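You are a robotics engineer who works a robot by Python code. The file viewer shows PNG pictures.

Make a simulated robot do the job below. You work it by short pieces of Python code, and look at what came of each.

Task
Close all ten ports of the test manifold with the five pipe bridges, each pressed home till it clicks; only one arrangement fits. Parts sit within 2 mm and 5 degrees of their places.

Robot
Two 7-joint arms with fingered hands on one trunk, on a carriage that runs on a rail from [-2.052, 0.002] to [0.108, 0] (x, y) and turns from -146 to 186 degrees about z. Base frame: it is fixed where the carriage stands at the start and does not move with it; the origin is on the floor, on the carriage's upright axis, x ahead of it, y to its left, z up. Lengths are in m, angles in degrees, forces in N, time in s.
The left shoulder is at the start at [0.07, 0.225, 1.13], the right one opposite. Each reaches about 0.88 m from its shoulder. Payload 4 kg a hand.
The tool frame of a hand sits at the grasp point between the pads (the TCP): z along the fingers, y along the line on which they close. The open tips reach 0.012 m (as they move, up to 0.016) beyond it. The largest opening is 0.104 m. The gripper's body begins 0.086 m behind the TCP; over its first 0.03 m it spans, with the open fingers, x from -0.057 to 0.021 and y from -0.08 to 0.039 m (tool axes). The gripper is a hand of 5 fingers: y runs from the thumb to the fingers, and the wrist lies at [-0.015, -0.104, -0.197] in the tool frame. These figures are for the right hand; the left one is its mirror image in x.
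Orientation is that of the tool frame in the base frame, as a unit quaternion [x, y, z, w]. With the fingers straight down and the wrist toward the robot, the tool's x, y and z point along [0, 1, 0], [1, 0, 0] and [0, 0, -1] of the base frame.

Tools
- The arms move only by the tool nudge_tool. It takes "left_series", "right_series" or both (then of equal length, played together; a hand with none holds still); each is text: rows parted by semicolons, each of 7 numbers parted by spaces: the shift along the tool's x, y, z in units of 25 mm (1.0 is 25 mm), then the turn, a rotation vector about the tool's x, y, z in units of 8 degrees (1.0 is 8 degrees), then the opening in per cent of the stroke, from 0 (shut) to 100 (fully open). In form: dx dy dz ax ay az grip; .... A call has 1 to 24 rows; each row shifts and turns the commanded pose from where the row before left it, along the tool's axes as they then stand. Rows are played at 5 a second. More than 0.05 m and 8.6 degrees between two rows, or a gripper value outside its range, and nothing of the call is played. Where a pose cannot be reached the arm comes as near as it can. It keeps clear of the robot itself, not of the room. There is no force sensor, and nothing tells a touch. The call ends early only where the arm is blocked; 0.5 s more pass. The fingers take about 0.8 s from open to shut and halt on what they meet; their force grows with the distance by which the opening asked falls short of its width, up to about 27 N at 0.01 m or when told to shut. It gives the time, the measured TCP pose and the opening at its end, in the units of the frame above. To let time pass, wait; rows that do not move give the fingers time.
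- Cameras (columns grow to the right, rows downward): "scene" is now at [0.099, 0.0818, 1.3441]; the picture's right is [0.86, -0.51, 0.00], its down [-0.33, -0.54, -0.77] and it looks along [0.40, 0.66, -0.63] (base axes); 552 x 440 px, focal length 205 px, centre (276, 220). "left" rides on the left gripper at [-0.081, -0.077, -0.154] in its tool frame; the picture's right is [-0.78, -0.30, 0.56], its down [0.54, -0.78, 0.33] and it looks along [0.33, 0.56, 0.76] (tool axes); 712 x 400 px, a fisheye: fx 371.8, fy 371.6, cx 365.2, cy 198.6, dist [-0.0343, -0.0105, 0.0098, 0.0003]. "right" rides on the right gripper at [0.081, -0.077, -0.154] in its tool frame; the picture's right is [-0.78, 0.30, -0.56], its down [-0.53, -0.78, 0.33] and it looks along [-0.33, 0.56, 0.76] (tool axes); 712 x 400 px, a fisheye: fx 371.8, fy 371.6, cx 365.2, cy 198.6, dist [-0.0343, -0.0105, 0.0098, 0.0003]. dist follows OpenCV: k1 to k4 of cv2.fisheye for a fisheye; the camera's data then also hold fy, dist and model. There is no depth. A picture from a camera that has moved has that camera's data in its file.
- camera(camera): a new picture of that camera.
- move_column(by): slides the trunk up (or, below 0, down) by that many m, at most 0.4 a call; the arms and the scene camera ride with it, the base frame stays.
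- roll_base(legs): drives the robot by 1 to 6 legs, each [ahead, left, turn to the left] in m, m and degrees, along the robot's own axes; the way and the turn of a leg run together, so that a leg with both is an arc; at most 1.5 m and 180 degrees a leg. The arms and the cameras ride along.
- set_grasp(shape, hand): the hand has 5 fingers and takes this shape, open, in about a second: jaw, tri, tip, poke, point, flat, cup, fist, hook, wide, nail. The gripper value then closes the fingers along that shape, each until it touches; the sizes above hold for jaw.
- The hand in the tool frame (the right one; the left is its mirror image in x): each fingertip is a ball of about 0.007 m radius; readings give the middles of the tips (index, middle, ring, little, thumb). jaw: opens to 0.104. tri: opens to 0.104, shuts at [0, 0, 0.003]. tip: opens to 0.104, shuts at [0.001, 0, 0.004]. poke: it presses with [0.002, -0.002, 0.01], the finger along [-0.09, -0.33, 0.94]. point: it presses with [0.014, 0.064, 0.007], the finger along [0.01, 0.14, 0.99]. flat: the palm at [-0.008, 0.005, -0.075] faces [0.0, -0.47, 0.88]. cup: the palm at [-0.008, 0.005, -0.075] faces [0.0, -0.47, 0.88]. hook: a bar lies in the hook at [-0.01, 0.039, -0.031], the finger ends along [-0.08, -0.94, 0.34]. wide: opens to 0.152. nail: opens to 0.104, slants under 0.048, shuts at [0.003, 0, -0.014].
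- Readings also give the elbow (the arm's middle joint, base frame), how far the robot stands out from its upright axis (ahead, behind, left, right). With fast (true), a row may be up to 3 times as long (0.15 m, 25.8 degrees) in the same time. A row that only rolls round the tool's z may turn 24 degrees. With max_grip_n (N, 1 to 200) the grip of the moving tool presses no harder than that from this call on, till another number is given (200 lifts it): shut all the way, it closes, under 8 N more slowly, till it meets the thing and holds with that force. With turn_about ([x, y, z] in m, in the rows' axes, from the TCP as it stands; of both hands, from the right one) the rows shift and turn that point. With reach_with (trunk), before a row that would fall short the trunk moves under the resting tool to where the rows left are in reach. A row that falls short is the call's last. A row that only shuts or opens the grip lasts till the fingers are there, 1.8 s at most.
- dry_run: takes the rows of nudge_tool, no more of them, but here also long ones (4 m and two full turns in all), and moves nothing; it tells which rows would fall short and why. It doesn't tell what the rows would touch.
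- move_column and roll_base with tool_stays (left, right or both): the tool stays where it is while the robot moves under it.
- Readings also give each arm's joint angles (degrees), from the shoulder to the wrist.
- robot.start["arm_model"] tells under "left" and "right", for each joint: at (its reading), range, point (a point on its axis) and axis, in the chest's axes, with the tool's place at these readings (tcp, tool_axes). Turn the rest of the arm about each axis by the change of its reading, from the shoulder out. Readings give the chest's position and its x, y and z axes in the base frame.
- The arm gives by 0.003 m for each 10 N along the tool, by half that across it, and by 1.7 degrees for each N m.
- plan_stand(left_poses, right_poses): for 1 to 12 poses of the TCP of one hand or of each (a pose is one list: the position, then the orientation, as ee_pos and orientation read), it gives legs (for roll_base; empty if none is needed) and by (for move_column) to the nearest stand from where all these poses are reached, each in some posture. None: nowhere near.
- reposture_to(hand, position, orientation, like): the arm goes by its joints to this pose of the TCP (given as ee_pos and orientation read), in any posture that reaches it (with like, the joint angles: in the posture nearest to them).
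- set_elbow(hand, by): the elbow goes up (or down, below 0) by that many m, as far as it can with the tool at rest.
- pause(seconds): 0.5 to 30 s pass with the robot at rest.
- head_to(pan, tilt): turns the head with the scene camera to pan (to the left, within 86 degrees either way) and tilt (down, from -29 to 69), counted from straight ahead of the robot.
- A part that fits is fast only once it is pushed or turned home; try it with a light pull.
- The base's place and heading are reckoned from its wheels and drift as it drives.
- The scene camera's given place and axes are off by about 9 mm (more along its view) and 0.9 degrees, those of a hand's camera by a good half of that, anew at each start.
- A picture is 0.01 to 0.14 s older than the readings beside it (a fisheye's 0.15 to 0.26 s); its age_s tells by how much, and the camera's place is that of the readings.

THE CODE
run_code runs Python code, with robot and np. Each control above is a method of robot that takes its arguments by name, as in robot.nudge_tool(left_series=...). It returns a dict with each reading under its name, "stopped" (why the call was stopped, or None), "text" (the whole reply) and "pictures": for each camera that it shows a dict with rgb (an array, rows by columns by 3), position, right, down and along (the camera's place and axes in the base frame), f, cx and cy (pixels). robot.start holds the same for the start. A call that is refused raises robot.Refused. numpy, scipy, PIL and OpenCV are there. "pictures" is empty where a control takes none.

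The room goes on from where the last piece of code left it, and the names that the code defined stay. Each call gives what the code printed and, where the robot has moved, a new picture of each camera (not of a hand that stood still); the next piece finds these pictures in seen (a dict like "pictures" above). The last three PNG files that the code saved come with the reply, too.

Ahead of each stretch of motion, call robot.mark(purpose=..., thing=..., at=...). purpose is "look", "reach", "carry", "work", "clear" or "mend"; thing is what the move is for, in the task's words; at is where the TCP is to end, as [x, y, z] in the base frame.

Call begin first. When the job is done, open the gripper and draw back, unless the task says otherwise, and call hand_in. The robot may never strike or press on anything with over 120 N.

Request:
begin()

```text
The code runs in /workdir/runs/start0.
t: 0.0
left_ee_pos: [0.4079, 0.4812, 1.1535]
left_orientation: [0.708, 0.707, 0.0, 0.001]
left_width: 0.1033
left_shape: jaw
left_fingertips: [[-0.0059, 0.0577, 0.0032], [0.0109, 0.0592, 0.0042], [0.0282, 0.0605, 0.0001], [0.043, 0.0575, -0.019], [0.0003, -0.0588, 0.0022]]
left_joint angles: [-10.0, 87.3, 54.7, 108.1, 90.7, -97.9, 16.0]
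left_elbow: [0.0818, 0.5657, 1.129]
right_ee_pos: [0.4441, 0.078, 1.1347]
right_orientation: [0.707, 0.707, 0.0, -0.001]
right_width: 0.1034
right_shape: jaw
right_fingertips: [[0.0062, 0.058, 0.0031], [-0.0109, 0.0592, 0.0042], [-0.0278, 0.0586, 0.0002], [-0.0435, 0.0568, -0.0188], [0.0001, -0.0587, 0.0024]]
right_joint angles: [105.8, 5.0, -68.9, 102.8, 72.2, -112.2, 90.3]
right_elbow: [0.3952, -0.2374, 1.2297]
trunk travel left (down, up): [-0.625, 0.315]
robot x, y, heading: [-0.0016, -0.0046, 0.0]
stands out: [0.52, 2.273, 0.626, 0.302]
chest position: [-0.0007, 0.0006, 1.1299]
chest axes: [[1.0, 0.0, 0.0], [0.0, 1.0, 0.0], [0.0, 0.0, 1.0]]
head pan, tilt: [59.1, 39.4]
at 0 s; pictures: scene, right, left
```

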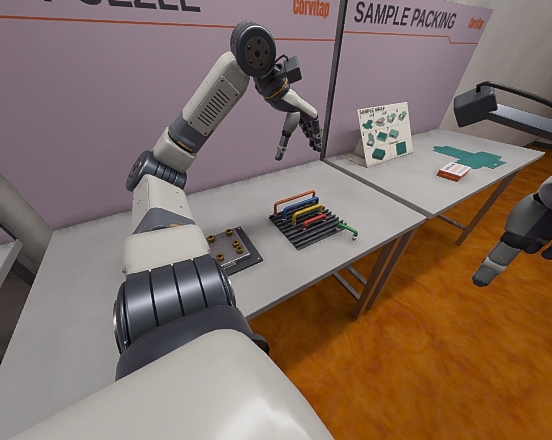

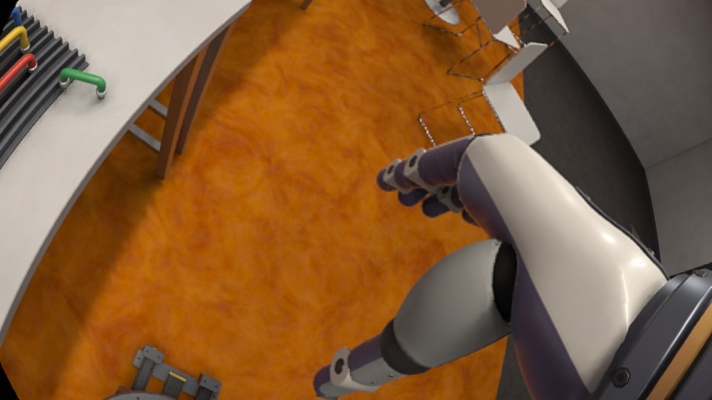

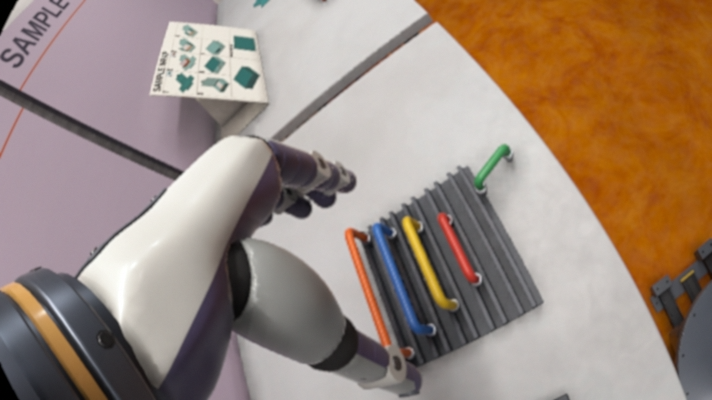

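```python
import numpy as np, cv2, json
from PIL import Image
S=robot.start
print(S.keys())
for k,p in S['pictures'].items():
    print(k,{a:(b if a!='rgb' else b.shape) for a,b in p.items()})
print(json.dumps(S['arm_model'],default=lambda o:np.array(o).tolist()))
def save(img,name,box=None,s=3):
    a=np.array(img)
    if box: a=a[box[1]:box[3],box[0]:box[2]]
    a=cv2.resize(a,None,fx=s,fy=s,interpolation=cv2.INTER_CUBIC)
    Image.fromarray(a).save(name)
save(S['pictures']['scene']['rgb'],'a.png',(180,160,400,300),6)
save(S['pictures']['left']['rgb'],'b.png',(320,120,600,400),4)
save(S['pictures']['right']['rgb'],'c.png',(0,0,200,200),5)
```

```text
dict_keys(['stopped', 'text', 't', 'left_ee_pos', 'left_orientation', 'left_width', 'left_shape', 'left_fingertips', 'left_joint angles', 'left_elbow', 'right_ee_pos', 'right_orientation', 'right_width', 'right_shape', 'right_fingertips', 'right_joint angles', 'right_elbow', 'trunk travel left (down, up)', 'robot x, y, heading', 'stands out', 'chest position', 'chest axes', 'head pan, tilt', 'pictures', 'arm_model'])
scene {'position': array([0.099 , 0.0818, 1.3441]), 'right': array([ 0.858 , -0.5136,  0.    ]), 'down': array([-0.326 , -0.5445, -0.7729]), 'along': array([ 0.397 ,  0.6631, -0.6346]), 'f': 204.9, 'cx': 276.0, 'cy': 220.0, 'age_s': 0.047, 'rgb': (440, 552, 3)}
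right {'position': array([0.3678, 0.1579, 1.2893]), 'right': array([ 0.2972, -0.7756,  0.5568]), 'down': array([-0.7765, -0.5357, -0.3318]), 'along': array([ 0.5556, -0.3338, -0.7614]), 'f': 371.8, 'cx': 365.2, 'cy': 198.6, 'fy': 371.6, 'dist': array([-0.0343, -0.0105,  0.0098,  0.0003]), 'model': 'fisheye', 'age_s': 0.21, 'rgb': (400, 712, 3)}
left {'position': array([0.3295, 0.4009, 1.3068]), 'right': array([-0.2965, -0.777 , -0.5553]), 'down': array([-0.7768,  0.5345, -0.3331]), 'along': array([ 0.5556,  0.3326, -0.762 ]), 'f': 371.8, 'cx': 365.2, 'cy': 198.6, 'fy': 371.6, 'dist': array([-0.0343, -0.0105,  0.0098,  0.0003]), 'model': 'fisheye', 'age_s': 0.221, 'rgb': (400, 712, 3)}
{"left": {"at": [-9.97, 87.35, 54.68, 108.1, 90.68, -97.85, 16.04], "range": [[-66.0, 170.0], [-23.0, 147.0], [-147.0, 147.0], [2.0, 144.0], [-164.0, 164.0], [-115.0, 115.0], [-172.0, 172.0]], "point": [[0.07, 0.155, 0.0], [0.07, 0.225, 0.0], [0.0692, 0.3269, -0.0046], [0.0815, 0.5654, -0.0014], [0.1551, 0.5565, 0.0719], [0.3026, 0.4968, 0.2203], [0.3357, 0.4968, 0.1764]], "axis": [[0.0, -1.0, 0.0], [0.9849, 0.0, -0.1731], [0.008, -0.9989, 0.0456], [0.7036, -0.0268, -0.7101], [-0.6778, 0.2744, -0.6821], [-0.2215, -0.9608, -0.1665], [-0.6019, 0.0003, 0.7986]], "slides": [false, false, false, false, false, false, false], "tcp": [0.4071, 0.4817, 0.0231], "tool_axes": [[0.0008, 1.0, 0.0002], [1.0, -0.0008, 0.0001], [0.0001, 0.0002, -1.0]]}, "right": {"at": [105.77, 5.0, -68.86, 102.83, 72.16, -112.24, 90.33], "range": [[-66.0, 170.0], [-23.0, 147.0], [-147.0, 147.0], [2.0, 144.0], [-164.0, 164.0], [-115.0, 115.0], [-172.0, 172.0]], "point": [[0.07, -0.155, 0.0], [0.07, -0.225, 0.0], [0.1678, -0.2339, 0.0276], [0.3955, -0.2361, 0.0995], [0.3903, -0.1389, 0.1371], [0.3398, 0.0625, 0.2023], [0.3729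, 0.0625, 0.1584]], "axis": [[0.0, -1.0, 0.0], [0.2719, 0.0, -0.9623], [0.9587, -0.0872, 0.2708], [-0.2838, -0.3592, 0.8891], [-0.2323, 0.9253, 0.2997], [0.7987, 0.0056, 0.6017], [0.6017, 0.0007, -0.7987]], "slides": [false, false, false, false, false, false, false], "tcp": [0.4442, 0.0776, 0.005], "tool_axes": [[-0.0002, 1.0, 0.0007], [1.0, 0.0002, -0.0001], [-0.0001, 0.0007, -1.0]]}}
at 0 s; pictures: a.png, b.png, c.png
```

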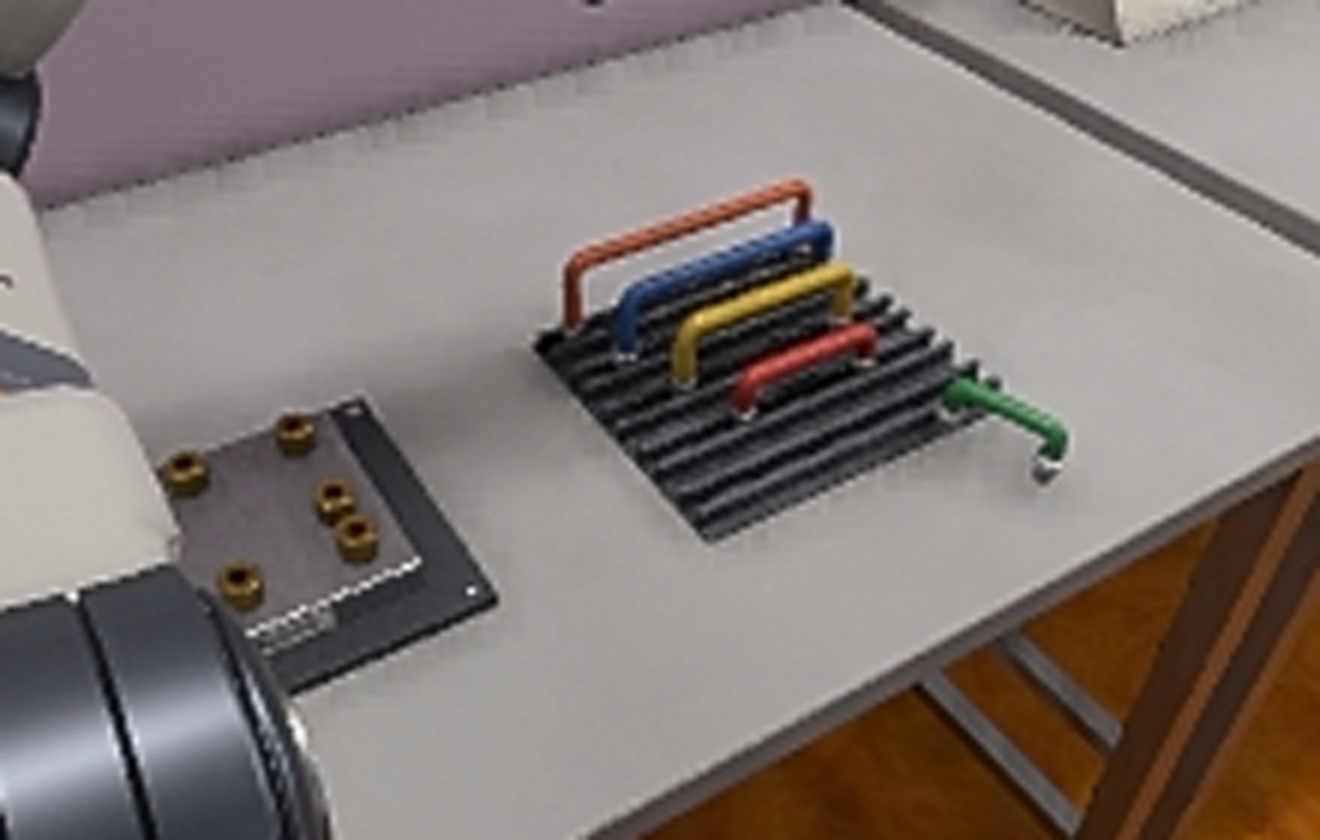

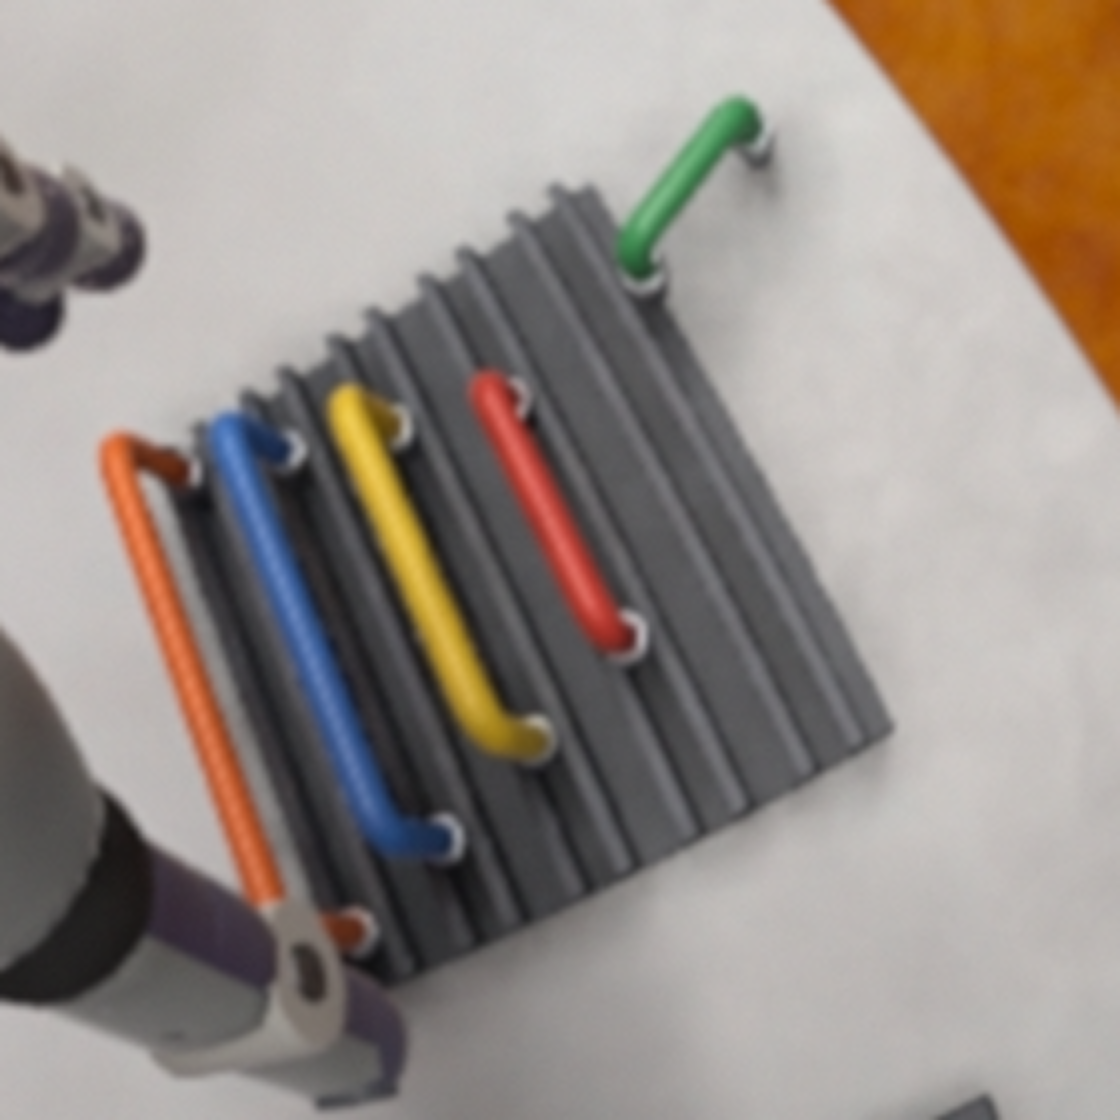

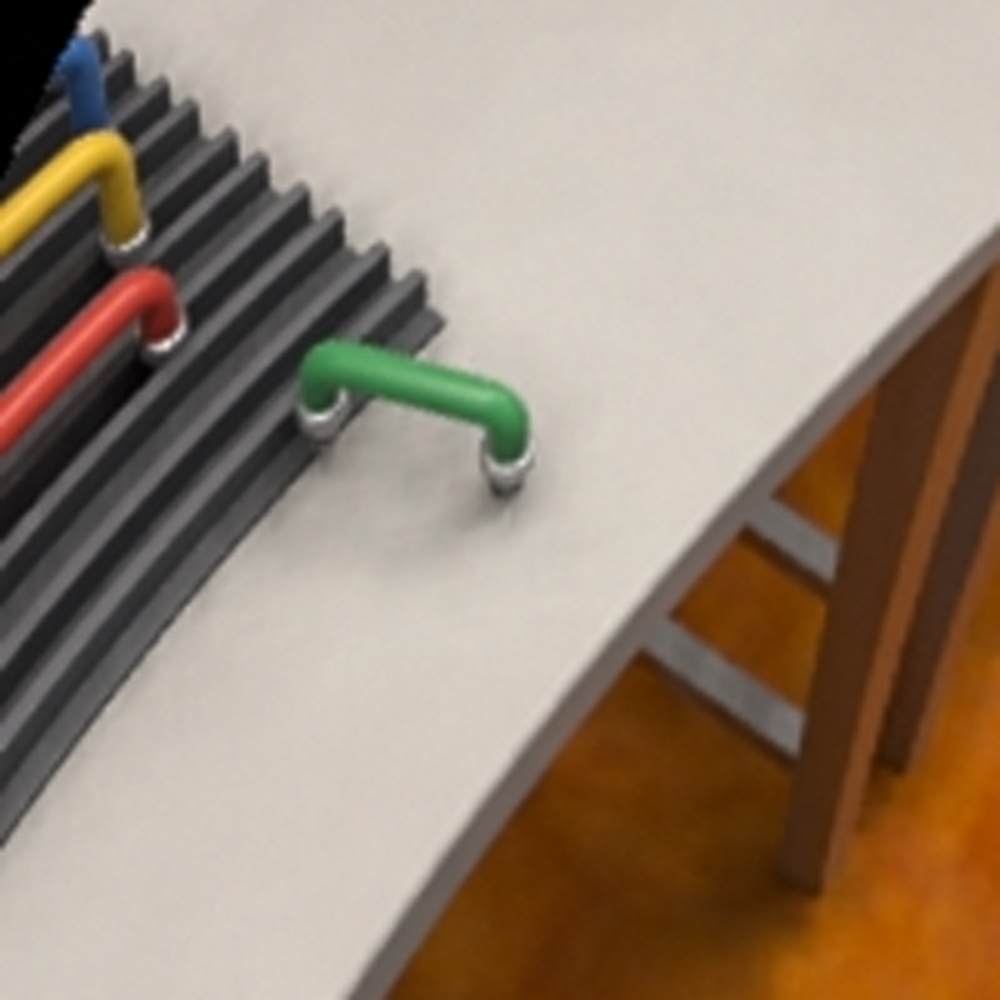

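```python
from scipy.spatial.transform import Rotation as Rot
from scipy.optimize import least_squares
np.set_printoptions(precision=4,suppress=True,linewidth=160)
def camR(c): return np.array([c['right'],c['down'],c['along']],float).T
def ray(c,u,v):
    x=(u-c['cx'])/c['f']; y=(v-c['cy'])/c.get('fy',c['f'])
    if c.get('model')=='fisheye':
        td=np.hypot(x,y); k=c['dist']; t=td
        for i in range(20):
            t2=t*t
            t=t-(t*(1+k[0]*t2+k[1]*t2**2+k[2]*t2**3+k[3]*t2**4)-td)/(1+3*k[0]*t2+5*k[1]*t2**2+7*k[2]*t2**3+9*k[3]*t2**4)
        d=np.array([np.sin(t)*x/td,np.sin(t)*y/td,np.cos(t)]) if td>1e-9 else np.array([0,0,1.])
    else:
        d=np.array([x,y,1.]); d/=np.linalg.norm(d)
    d=camR(c)@d
    return d/np.linalg.norm(d)
def proj(c,P):
    P=np.atleast_2d(P); q=(P-np.array(c['position']))@camR(c)
    if c.get('model')=='fisheye':
        r=np.hypot(q[:,0],q[:,1]); t=np.arctan2(r,q[:,2]); k=c['dist']; t2=t*t
        td=t*(1+k[0]*t2+k[1]*t2**2+k[2]*t2**3+k[3]*t2**4); s=td/np.maximum(r,1e-12)
        return np.c_[c['cx']+c['f']*q[:,0]*s,c['cy']+c['fy']*q[:,1]*s]
    return np.c_[c['cx']+c['f']*q[:,0]/q[:,2],c['cy']+c['f']*q[:,1]/q[:,2]]
def onz(c,u,v,z):
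    d=ray(c,u,v); p=np.array(c['position']); return p+d*(z-p[2])/d[2]
def tri(obs):
    A=np.zeros((3,3));b=np.zeros(3)
    for c,u,v in obs:
        d=ray(c,u,v);M=np.eye(3)-np.outer(d,d);A+=M;b+=M@np.array(c['position'])
    P=np.linalg.solve(A,b)
    return P,[np.round(proj(c,P)[0]-[u,v],1) for c,u,v in obs]
P0=S['pictures']
sc=lambda x,y:(P0['scene'],180+(x+.5)/6-.5,160+(y+.5)/6-.5)
lc=lambda x,y:(P0['left'],320+(x+.5)/4-.5,120+(y+.5)/4-.5)
rc=lambda x,y:(P0['right'],(x+.5)/5-.5,(y+.5)/5-.5)
print('green collar A',tri([sc(950,408),lc(645,280),rc(322,412)]))
print('green collar B',tri([sc(1047,462),lc(757,143),rc(508,462)]))
print('red collar R',tri([sc(866,357),lc(512,398),rc(163,335)]))
print('red collar L',tri([sc(746,408),lc(625,637)]))
print('yel collar R',tri([sc(842,315),lc(395,425),rc(126,237)]))
print('yel collar L',tri([sc(685,381),lc(533,741)]))
print('blue L',tri([sc(625,353),lc(441,838)]))
print('rack corner near L',tri([sc(708,542),lc(893,733)]))
print('rack corner near R',tri([sc(1005,408),lc(594,187),rc(445,322)]))
for n,(x,y) in dict(c1=(497,602),c2=(362,397),edge1=(600,832),edge2=(1310,440),back=(50,208),back2=(830,3)).items():
    print(n,onz(*sc(x,y),0.85))
```

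```text
green collar A (array([0.5568, 0.431 , 0.8681]), [array([-0.8,  0.6]), array([ 0.7, -1.9]), array([-0.2, -1.7])])
green collar B (array([0.5799, 0.3749, 0.8613]), [array([-0.4,  0.2]), array([-0.1, -1.3]), array([-0.2, -0.2])])
red collar R (array([0.5423, 0.4885, 0.874 ]), [array([-0.7,  0.2]), array([ 0.9, -0.9]), array([ 0.5, -1.3])])
red collar L (array([0.4539, 0.4901, 0.8727]), [array([-0.6,  0. ]), array([ 0.2, -1.7])])
yel collar R (array([0.5573, 0.5289, 0.8741]), [array([-0.7,  0.1]), array([ 0.9, -1. ]), array([ 0.6, -1.2])])
yel collar L (array([0.4394, 0.5309, 0.87  ]), [array([-0.6, -0. ]), array([ 0.3, -1.7])])
blue L (array([0.4241, 0.5718, 0.8695]), [array([-0.4, -0. ]), array([ 0.3, -1. ])])
rack corner near L (array([0.3884, 0.4321, 0.8505]), [array([-0.4, -0. ]), array([ 0.2, -1. ])])
rack corner near R (array([0.6103, 0.4327, 0.8461]), [array([-0.6, -0.2]), array([-0.1, -1. ]), array([0.6, 0.5])])
c1 [0.2731 0.4538 0.85  ]
c2 [0.2772 0.6376 0.85  ]
edge1 [0.2518 0.3189 0.85  ]
edge2 [0.7403 0.3155 0.85  ]
back [0.1625 0.9573 0.85  ]
back2 [0.9066 0.9492 0.85  ]
at 0 s; pictures: none, as the robot has not moved
```

```python
robot.mark(purpose="reach",thing="pipe bridges and test manifold",at=[0.022,0.444,1.135])
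r=robot.roll_base(legs=[[0.1,0,0],[0,0,90]])
print(r['text'])
r=robot.head_to(pan=-18,tilt=48)
print(r['text'])
```

```text
t: 4.9
left_ee_pos: [-0.3826, 0.4065, 1.1528]
left_orientation: [-0.001, 1.0, 0.001, 0.0]
left_width: 0.1038
left_shape: jaw
left_fingertips: [[-0.0059, 0.0577, 0.0032], [0.0109, 0.0592, 0.0042], [0.0282, 0.0605, 0.0001], [0.043, 0.0575, -0.019], [0.0003, -0.0588, 0.0022]]
left_joint angles: [-10.0, 87.3, 54.7, 108.1, 90.7, -97.8, 16.0]
left_elbow: [-0.4644, 0.0802, 1.1283]
right_ee_pos: [0.0216, 0.4442, 1.1354]
right_orientation: [-0.002, 1.0, -0.001, 0.001]
right_width: 0.1037
right_shape: jaw
right_fingertips: [[0.0062, 0.058, 0.0031], [-0.0109, 0.0592, 0.0042], [-0.0278, 0.0586, 0.0002], [-0.0435, 0.0568, -0.0188], [0.0001, -0.0587, 0.0024]]
right_joint angles: [105.8, 5.0, -68.9, 102.8, 72.2, -112.3, 90.3]
right_elbow: [0.3348, 0.3947, 1.2304]
trunk travel left (down, up): [-0.625, 0.315]
robot x, y, heading: [0.0993, 0.0005, 90.3]
stands out: [0.52, 0.228, 2.374, 0.302]
chest position: [0.0996, 0.0011, 1.1298]
chest axes: [[-0.0027, 1.0, 0.0001], [-1.0, -0.0027, -0.0002], [-0.0002, -0.0001, 1.0]]
head pan, tilt: [59.1, 39.4]
t: 6.8
left_ee_pos: [-0.3822, 0.4069, 1.1528]
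left_orientation: [-0.001, 1.0, 0.0, 0.0]
left_width: 0.1038
left_shape: jaw
left_fingertips: [[-0.0059, 0.0577, 0.0032], [0.0109, 0.0592, 0.0042], [0.0282, 0.0605, 0.0001], [0.043, 0.0575, -0.019], [0.0003, -0.0588, 0.0022]]
left_joint angles: [-10.0, 87.3, 54.7, 108.1, 90.7, -97.9, 16.0]
left_elbow: [-0.467, 0.0802, 1.1285]
right_ee_pos: [0.022, 0.4444, 1.1353]
right_orientation: [-0.001, 1.0, 0.001, 0.001]
right_width: 0.1037
right_shape: jaw
right_fingertips: [[0.0062, 0.058, 0.0031], [-0.0109, 0.0592, 0.0042], [-0.0278, 0.0586, 0.0002], [-0.0435, 0.0568, -0.0188], [0.0001, -0.0587, 0.0024]]
right_joint angles: [105.8, 5.0, -68.9, 102.8, 72.2, -112.2, 90.3]
right_elbow: [0.335, 0.3967, 1.2259]
trunk travel left (down, up): [-0.625, 0.315]
robot x, y, heading: [0.0992, 0.0005, 90.2]
stands out: [0.52, 0.228, 2.374, 0.302]
chest position: [0.0997, 0.0012, 1.1298]
chest axes: [[-0.0022, 1.0, 0.0], [-1.0, -0.0022, 0.0], [0.0, 0.0, 1.0]]
head pan, tilt: [-18.0, 48.0]
at 7 s; pictures: scene, right, left
```

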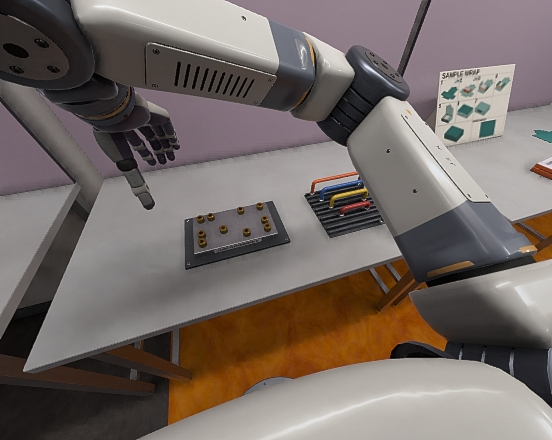

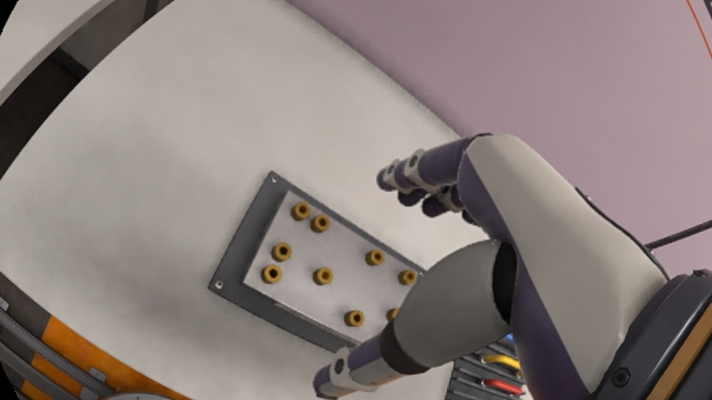

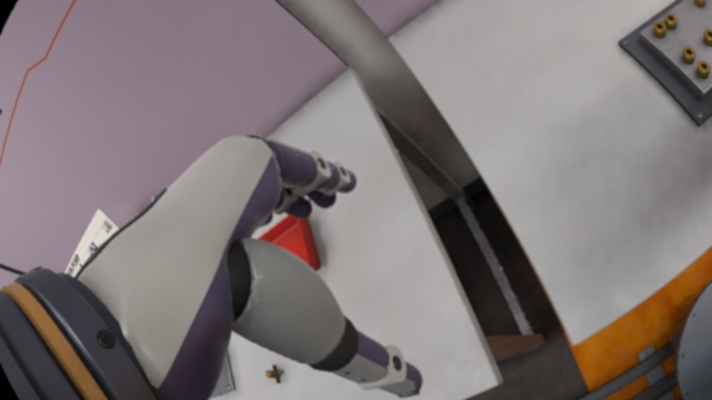

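```python
P1=dict(seen); R1=r
def avgpic(cam,n=4):
    ps=[robot.camera(camera=cam)['pictures'][cam] for i in range(n)]
    c=dict(ps[-1]); c['rgb']=np.mean([p['rgb'].astype(float) for p in ps],0).round().astype(np.uint8)
    for k in ['position','right','down','along']: c[k]=np.mean([p[k] for p in ps],0)
    return c
rr=robot.camera(camera='right'); print(rr.keys()); print(rr['text'])
P1={k:avgpic(k) for k in ['scene','right','left']}
save(P1['scene']['rgb'],'a.png',(175,165,395,275),7)
save(P1['right']['rgb'],'b.png',(200,160,440,360),5)
for k,p in P1.items():
    print(k,{a:(b if a!='rgb' else b.shape) for a,b in p.items()})
```

```text
dict_keys(['stopped', 'text', 'taken', 'pictures'])
taken
scene {'position': array([0.1275, 0.1333, 1.3304]), 'right': array([ 0.9518, -0.3066,  0.    ]), 'down': array([-0.2277, -0.7069, -0.6697]), 'along': array([ 0.2053,  0.6375, -0.7426]), 'f': 204.9, 'cx': 276.0, 'cy': 220.0, 'age_s': 0.041, 'rgb': (440, 552, 3)}
right {'position': array([-0.0584,  0.3675,  1.2882]), 'right': array([0.7754, 0.2976, 0.5569]), 'down': array([ 0.5364, -0.7758, -0.3323]), 'along': array([ 0.3332,  0.5564, -0.7612]), 'f': 371.8, 'cx': 365.2, 'cy': 198.6, 'fy': 371.6, 'dist': array([-0.0343, -0.0105,  0.0098,  0.0003]), 'model': 'fisheye', 'age_s': 0.203, 'rgb': (400, 712, 3)}
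left {'position': array([-0.2992,  0.3286,  1.3069]), 'right': array([ 0.7767, -0.2937, -0.5571]), 'down': array([-0.5325, -0.7785, -0.3321]), 'along': array([-0.3363,  0.5547, -0.761 ]), 'f': 371.8, 'cx': 365.2, 'cy': 198.6, 'fy': 371.6, 'dist': array([-0.0343, -0.0105,  0.0098,  0.0003]), 'model': 'fisheye', 'age_s': 0.215, 'rgb': (400, 712, 3)}
at 7 s; pictures: a.png, b.png
```

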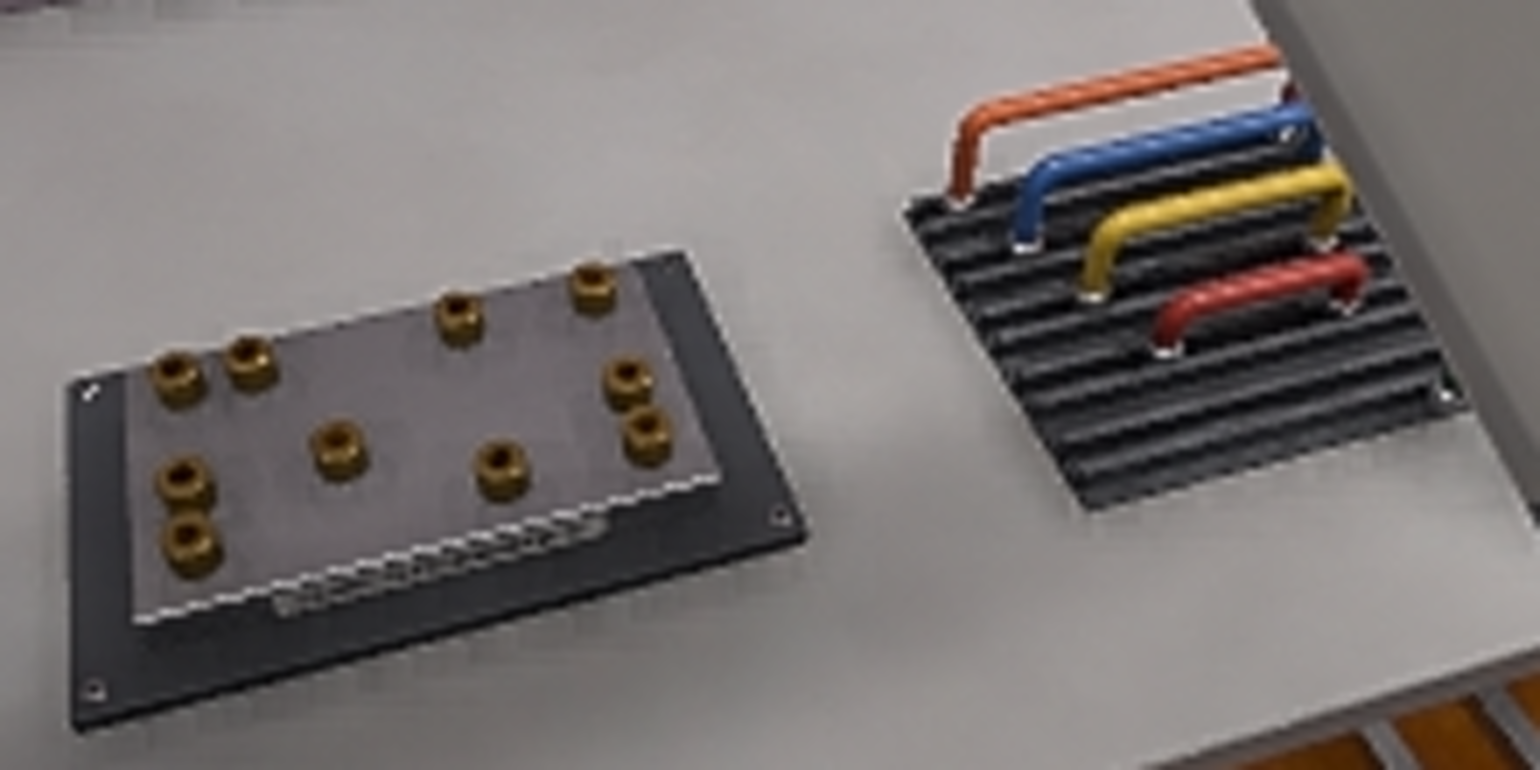

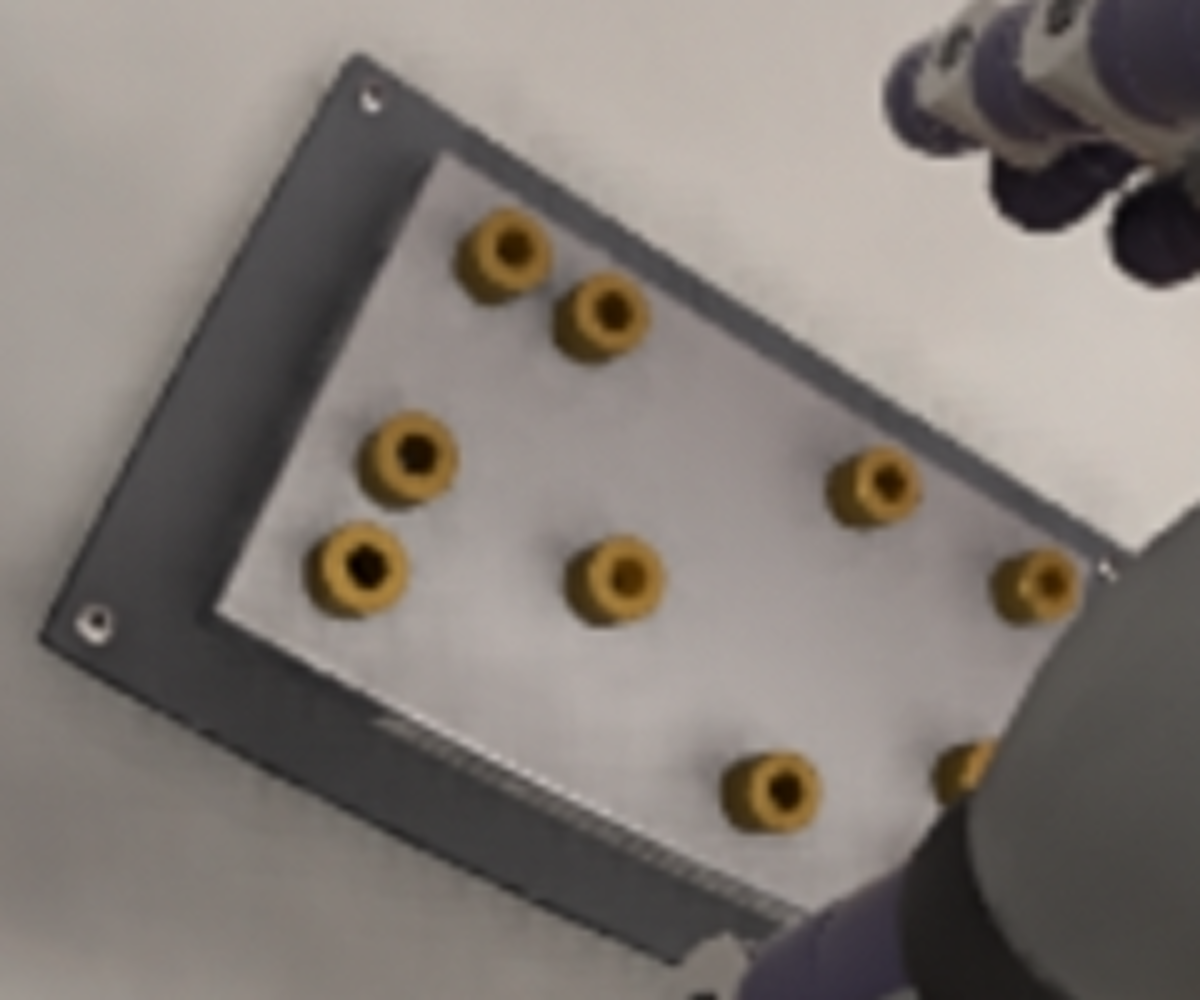

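```python
sc1=lambda x,y:(P1['scene'],175+(x+.5)/7-.5,165+(y+.5)/7-.5)
rc1=lambda x,y:(P1['right'],200+(x+.5)/5-.5,160+(y+.5)/5-.5)
ps={'A':(177,368),'B':(251,353),'C':(459,309),'D':(593,279),'E':(184,475),'F':(339,439),'G':(628,372),'H':(190,535),'I':(501,460),'J':(647,425)}
pr={'A':(514,249),'B':(614,313),'C':(888,483),'D':(1051,582),'E':(416,453),'F':(627,578),'H':(365,566),'I':(784,791)}
for k in pr: print(k,tri([sc1(*ps[k]),rc1(*pr[k])]))
p0={'C':(184,466),'D':(295,427),'G':(334,494),'J':(356,531),'I':(239,577)}
for k in p0: print(k,tri([sc(*p0[k]),sc1(*ps[k])]+([rc1(*pr[k])] if k in pr else [])))
print('screw',tri([sc1(95,690),rc1(95,623)]),tri([sc1(90,388),rc1(371,97)]))
print('block',tri([sc1(137,618),rc1(216,607)]))
save(P1['left']['rgb'],'a.png',(600,0,712,140),7)
```

```text
A (array([0.0407, 0.5883, 0.8921]), [array([-0., -0.]), array([0., 0.])])
B (array([0.0711, 0.588 , 0.8921]), [array([ 0.1, -0.1]), array([-0.3,  0.1])])
C (array([0.1601, 0.5871, 0.8933]), [array([ 0.2, -0.4]), array([-1. ,  0.4])])
D (array([0.2199, 0.5868, 0.8943]), [array([ 0.1, -0.5]), array([-1. ,  0.4])])
E (array([0.0398, 0.5267, 0.8946]), [array([-0., -0.]), array([0., 0.])])
F (array([0.0999, 0.5257, 0.8958]), [array([ 0. , -0.1]), array([-0.2,  0.1])])
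H (array([0.04  , 0.4959, 0.8953]), [array([-0.,  0.]), array([ 0.1, -0. ])])
I (array([0.1588, 0.4952, 0.8969]), [array([ 0.1, -0.3]), array([-0.5,  0.2])])
C (array([0.1601, 0.5872, 0.8927]), [array([ 0. , -0.2]), array([ 0.2, -0.3]), array([-1.2,  0.4])])
D (array([0.2208, 0.5875, 0.8924]), [array([-0.2, -0.3]), array([ 0.4, -0.2]), array([-1.3,  0.5])])
G (array([0.2199, 0.5302, 0.8897]), [array([-0.2, -0. ]), array([0.2, 0.1])])
J (array([0.2183, 0.4959, 0.8945]), [array([-0.1, -0. ]), array([0.1, 0.1])])
I (array([0.159 , 0.4953, 0.8964]), [array([-0.1, -0.1]), array([ 0.2, -0.2]), array([-0.6,  0.2])])
screw (array([-0.005 ,  0.4598,  0.8646]), [array([-0.1,  0.1]), array([ 0.4, -0.1])]) (array([-0.0045,  0.624 ,  0.8563]), [array([-0.1,  0.2]), array([ 0.6, -0.1])])
block (array([0.0158, 0.4735, 0.8827]), [array([-0.1,  0.1]), array([ 0.4, -0.1])])
at 7 s; pictures: a.png
```

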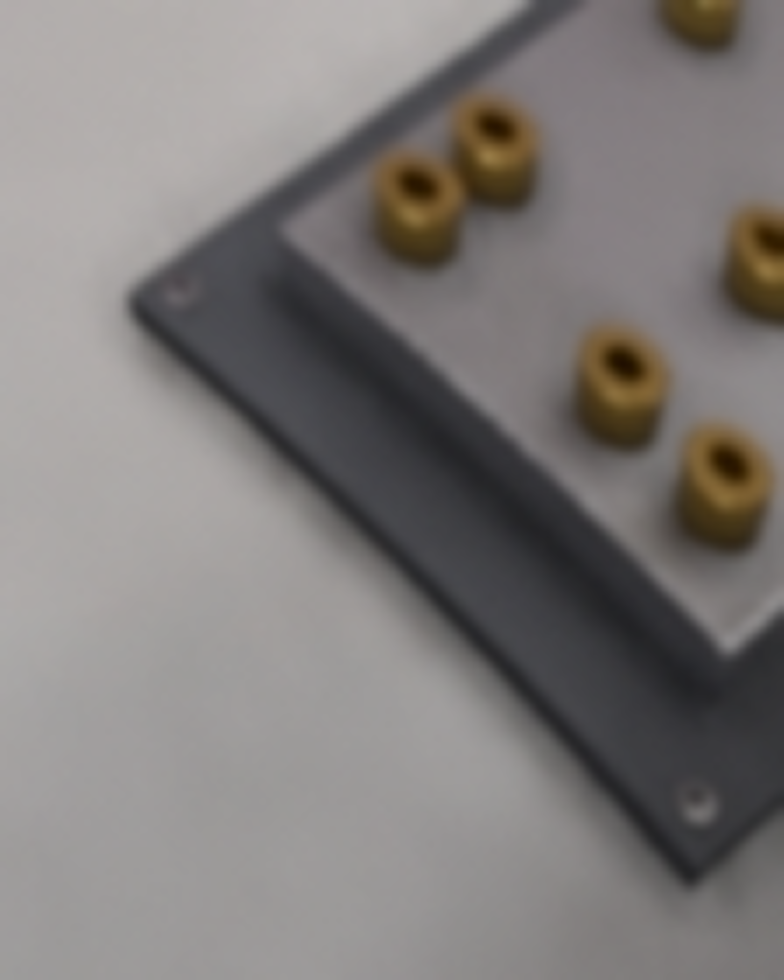

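```python
import itertools
grid=dict(A=(0,3),B=(1,3),C=(4,3),D=(6,3),E=(0,1),F=(2,1),G=(6,1),H=(0,0),I=(4,0),J=(6,0))
def solve(sp,free):
    if not sp: return [[]]
    out=[]
    for a,b in itertools.combinations(free,2):
        if abs(np.hypot(*(np.subtract(grid[a],grid[b])))-sp[0])<0.03:
            out+=[[a+b]+s for s in solve(sp[1:],[f for f in free if f not in(a,b)])]
    return out
print(solve([2,3,4,5,6],list(grid)))
AM=S['arm_model']['right']
def fk(q,AM=AM):
    R=np.eye(3);t=np.zeros(3);pts=[]
    for i in range(7):
        p=np.array(AM['point'][i]);a=np.array(AM['axis'][i]);a=a/np.linalg.norm(a)
        pts.append(R@p+t)
        Ri=Rot.from_rotvec(a*np.radians(q[i]-AM['at'][i])).as_matrix()
        t=R@(p-Ri@p)+t; R=R@Ri
    return R@np.array(AM['tcp'])+t, R@np.array(AM['tool_axes']).T, np.array(pts)
def Rdown(psi):
    a=np.radians(psi); return np.array([[-np.cos(a),-np.sin(a),0],[-np.sin(a),np.cos(a),0],[0,0,-1.]]).T
CH=np.array(R1['chest position']); CR=np.array(R1['chest axes']).T
rng_=np.array(AM['range'])
def ik(p,R,q0,dz=0):
    pc=CR.T@(np.array(p)-CH-[0,0,dz]);Rc=CR.T@R
    mid=rng_.mean(1);half=(rng_[:,1]-rng_[:,0])/2
    def f(q):
        a,b,_=fk(q); return np.r_[(a-pc)*1000,Rot.from_matrix(b@Rc.T).as_rotvec()*200,0.5*((q-mid)/half)**3]
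    s=least_squares(f,np.clip(q0,rng_[:,0]+.1,rng_[:,1]-.1),bounds=(rng_[:,0],rng_[:,1]))
    return s.x,np.linalg.norm(s.fun[:6]),CR@fk(s.x)[2][3]+CH+[0,0,dz]
q0=np.array(R1['right_joint angles'])
for dz in [0,0.12]:
  print('dz',dz)
  for n,p,psi in [('g',[.568,.403,.90],112),('g',[.568,.403,.90],-68),('gp',[.04,.556,.92],90),('gp',[.04,.556,.92],-90),('r',[.5,.49,.9],0),('rp',[.16,.54,.92],90),('rp',[.16,.54,.92],-90),('o',[.5,.61,.94],0),('op',[.13,.496,.96],0)]:
    q,e,el=ik(p,Rdown(psi),q0,dz); print(n,psi,q.round(0),round(e,1),el)
```

```text
[['AE', 'CI', 'FG', 'BD', 'HJ']]
dz 0
g 112 [  71.   82.  -74.   86.  123.  -99. -107.] 0.0 [0.6586 0.1358 1.1143]
g -68 [ 15.  90. -22. 129.  51. -96. 107.] 0.0 [0.6645 0.0919 1.1287]
gp 90 [ 78.  17. -73.  80.  95. -68. -32.] 0.0 [0.4075 0.3955 1.0645]
gp -90 [ 101.  -17. -114.   52.   99. -110.  153.] 0.0 [0.2086 0.3871 1.185 ]
r 0 [ 37.  87. -42. 119.  64. -56.  38.] 0.0 [0.6634 0.102  1.1156]
rp 90 [ 75.  35. -70.  92. 100. -71. -38.] 0.0 [0.5059 0.3517 1.0613]
rp -90 [ 111.    2. -122.   81.  104. -100.  159.] 0.0 [0.3192 0.3928 1.2432]
o 0 [ 73.  68. -66.  95.  68. -65.  28.] 0.0 [0.6335 0.2107 1.0952]
op 0 [ 105.   27. -101.  119.   63.  -83.   96.] 0.0 [0.4612 0.3738 1.2074]
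dz 0.12
g 112 [  46.   76.  -61.   80.  117.  -89. -115.] 0.0 [0.6506 0.1488 1.1888]
g -68 [ 31.  83. -58. 123.  35. -86. 116.] 0.0 [0.6601 0.1109 1.207 ]
gp 90 [ 64.  16. -72.  75.  86. -63. -40.] 0.0 [0.3971 0.3738 1.1104]
gp -90 [  82.  -17. -107.   46.   79. -108.  153.] 0.0 [0.2035 0.3863 1.2015]
r 0 [ 23.  80. -44. 113.  46. -45.  45.] 0.0 [0.6571 0.1133 1.1893]
rp 90 [ 60.  33. -68.  87.  91. -66. -46.] 0.0 [0.494  0.3314 1.109 ]
rp -90 [  92.    3. -117.   76.   88. -100.  163.] 0.0 [0.323  0.4122 1.2536]
o 0 [ 51.  64. -57.  92.  57. -54.  29.] 0.0 [0.6238 0.2046 1.1562]
op 0 [ 81.  27. -98. 117.  40. -85.  95.] 0.0 [0.4625 0.3791 1.2004]
at 7 s; pictures: none, as the robot has not moved
```

```python
from scipy.spatial.transform import Slerp
from scipy.interpolate import CubicSpline, PchipInterpolator
def pose(r): return np.array(r['right_ee_pos']),Rot.from_quat(r['right_orientation']).as_matrix()
def mkrows(p0,R0,poses,grips):
    rows=[];p,R=p0,R0
    for (p1,R1_),g in zip(poses,grips):
        d=R.T@(p1-p)/0.025; a=np.degrees(Rot.from_matrix(R.T@R1_).as_rotvec())/8
        rows.append(' '.join('%.4f'%v for v in [*d,*a])+' %.1f'%g); p,R=p1,R1_
    return '; '.join(rows)
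def path(p0,R0,wps,vmax=0.042,amax=7.8,nmin=2):
    # smooth path through waypoints (p,R), eased at both ends
    P=[p0]+[np.array(w[0],float) for w in wps]; Rs=[R0]+[w[1] for w in wps]
    L=[max(np.linalg.norm(P[i+1]-P[i])/vmax,np.degrees(Rot.from_matrix(Rs[i].T@Rs[i+1]).magnitude())/amax,1e-3) for i in range(len(wps))]
    s=np.r_[0,np.cumsum(L)]
    fp=PchipInterpolator(s,np.array(P)) if len(P)>2 else (lambda t:P[0]+(P[1]-P[0])*t/s[-1])
    sl=Slerp(s,Rot.from_matrix(np.array(Rs)))
    n=max(nmin,int(np.ceil(s[-1])))
    while True:
        w=np.minimum(1,np.minimum(np.arange(n)+.7,np.arange(n)[::-1]+.7)/2.0); t=np.minimum(np.cumsum(w)/w.sum()*s[-1],s[-1])
        out=[(np.array(fp(x)),sl(x).as_matrix()) for x in t]
        pp=[p0]+[o[0] for o in out]; RR=[R0]+[o[1] for o in out]
        if max(np.linalg.norm(pp[i+1]-pp[i]) for i in range(n))<=min(vmax*1.12,0.049) and max(np.degrees(Rot.from_matrix(RR[i].T@RR[i+1]).magnitude()) for i in range(n))<=min(amax*1.08,8.5): return out
        n+=1
ST={}
def brief(r):
    p,R=pose(r); e=np.degrees(Rot.from_matrix(R@ST['R'].T).as_rotvec())
    print('t',r['t'],'stopped',r['stopped'],'pos',p,'err mm',((p-ST['p'])*1000).round(1),'rot err',e.round(2),'psi %.2f'%np.degrees(np.arctan2(-R[1,0],-R[0,0])),'w',r['right_width'])
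    print('  q',r['right_joint angles'],'elbow',r['right_elbow'],'chest',r['chest position']); print('  tips',r['right_fingertips'])
def play(poses,grips,dry=False,**kw):
    s=mkrows(ST['p'],ST['R'],poses,grips)
    if dry: 
        print(len(poses),'rows');print(robot.dry_run(right_series=s)['text']); return
    r=robot.nudge_tool(right_series=s,**kw)
    ST['p'],ST['R']=poses[-1]; ST['g']=grips[-1]; ST['r']=r
    brief(r)
    if r['stopped']: print(r['text'])
    return r
def go(wps,g=None,dry=False,vmax=0.042,amax=7.8,nmin=2,**kw):
    ps_=path(ST['p'],ST['R'],wps,vmax,amax,nmin); g=ST['g'] if g is None else g
    return play(ps_,list(np.linspace(ST['g'],g,len(ps_)+1)[1:]),dry,**kw)
V={}
def snap(name,cams=('right',),n=3):
    V[name]={k:avgpic(k,n) for k in cams}; V[name]['r']=ST['r']; return V[name]
V['v1']=dict(P1,r=R1); V['v0']=dict(P0,r=S)
ST['p'],ST['R']=pose(R1); ST['g']=100; ST['r']=R1
go([([0.25,0.47,1.04],Rdown(35)),([0.568,0.403,0.97],Rdown(112)),([0.568,0.403,0.90],Rdown(112))],dry=True)
robot.mark(purpose="reach",thing="green pipe bridge",at=[0.568,0.403,0.90])
r=robot.set_grasp(shape='tri',hand='right'); print(r['right_fingertips'],r['right_width'])
r=go([([0.25,0.47,1.04],Rdown(35))],g=50)
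snap('v2',('right','scene'))
```

```text
18 rows
every row is in reach
right fingertips at the last pose, as now bent (base frame): [[0.516, 0.376, 0.896], [0.509, 0.391, 0.895], [0.502, 0.407, 0.899], [0.498, 0.421, 0.918], [0.622, 0.425, 0.896]]
[[0.0076, 0.0584, 0.0033], [-0.0096, 0.0591, 0.0043], [-0.0247, -0.0077, -0.051], [-0.0364, -0.0096, -0.0544], [0.0001, -0.0587, 0.0024]] 0.1021
t 9.6 stopped None pos [0.2498 0.4687 1.0383] err mm [-0.2 -1.3 -1.7] rot err [ 0.18  0.18 -0.09] psi 34.91 w 0.0528
  q [92.4, 57.9, -71.6, 125.5, 82.3, -74.9, 34.8] elbow [0.6025, 0.2705, 1.1474] chest [0.0995, 0.0013, 1.1303]
  tips [[0.0089, 0.0337, 0.0038], [-0.0083, 0.0327, 0.0047], [-0.0246, -0.0068, -0.0547], [-0.0362, -0.0079, -0.0636], [0.0001, -0.0341, 0.003]]
at 10 s; pictures: scene, right
```

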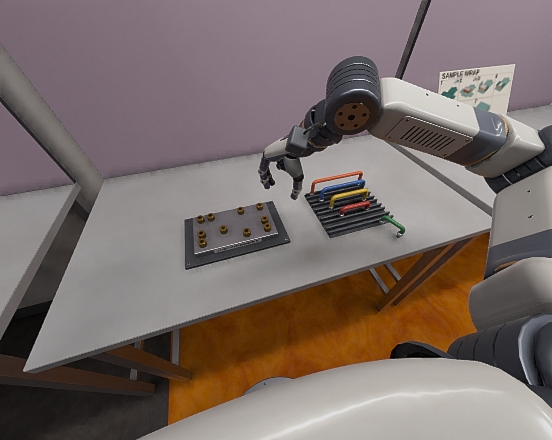

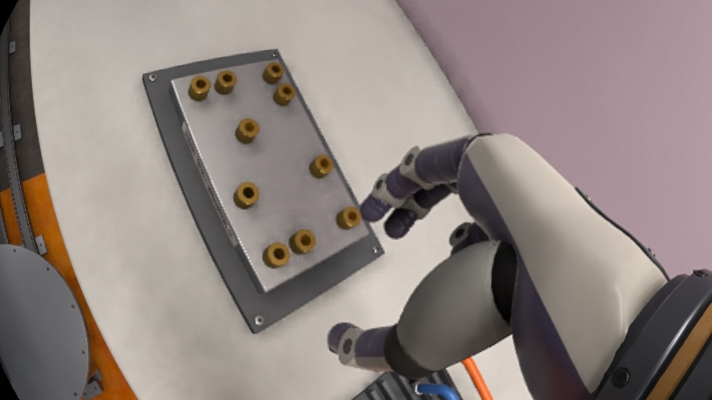

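```python
save(V['v2']['right']['rgb'],'a.png',(130,40,400,340),4)
save(V['v2']['scene']['rgb'],'b.png',(240,110,420,250),7)
c=V['v2']['right']; p,R=pose(V['v2']['r'])
print(R.T@(c['position']-p), R.T@camR(c))
c=V['v1']['right']; p,R=pose(V['v1']['r'])
print(R.T@(c['position']-p), R.T@camR(c))
c=V['v0']['right']; p,R=pose(V['v0']['r'])
print(R.T@(c['position']-p), R.T@camR(c))
```

```text
[ 0.081  -0.0776 -0.1558] [[-0.7774 -0.5328 -0.3345]
 [ 0.2951 -0.7784  0.5541]
 [-0.5557  0.332   0.7622]]
[ 0.0802 -0.0764 -0.1532] [[-0.7771 -0.5342 -0.3328]
 [ 0.2972 -0.7775  0.5542]
 [-0.5548  0.3318  0.763 ]]
[ 0.0801 -0.0765 -0.1544] [[-0.7748 -0.5362 -0.3349]
 [ 0.2964 -0.776   0.5567]
 [-0.5583  0.3321  0.7601]]
at 10 s; pictures: a.png, b.png
```

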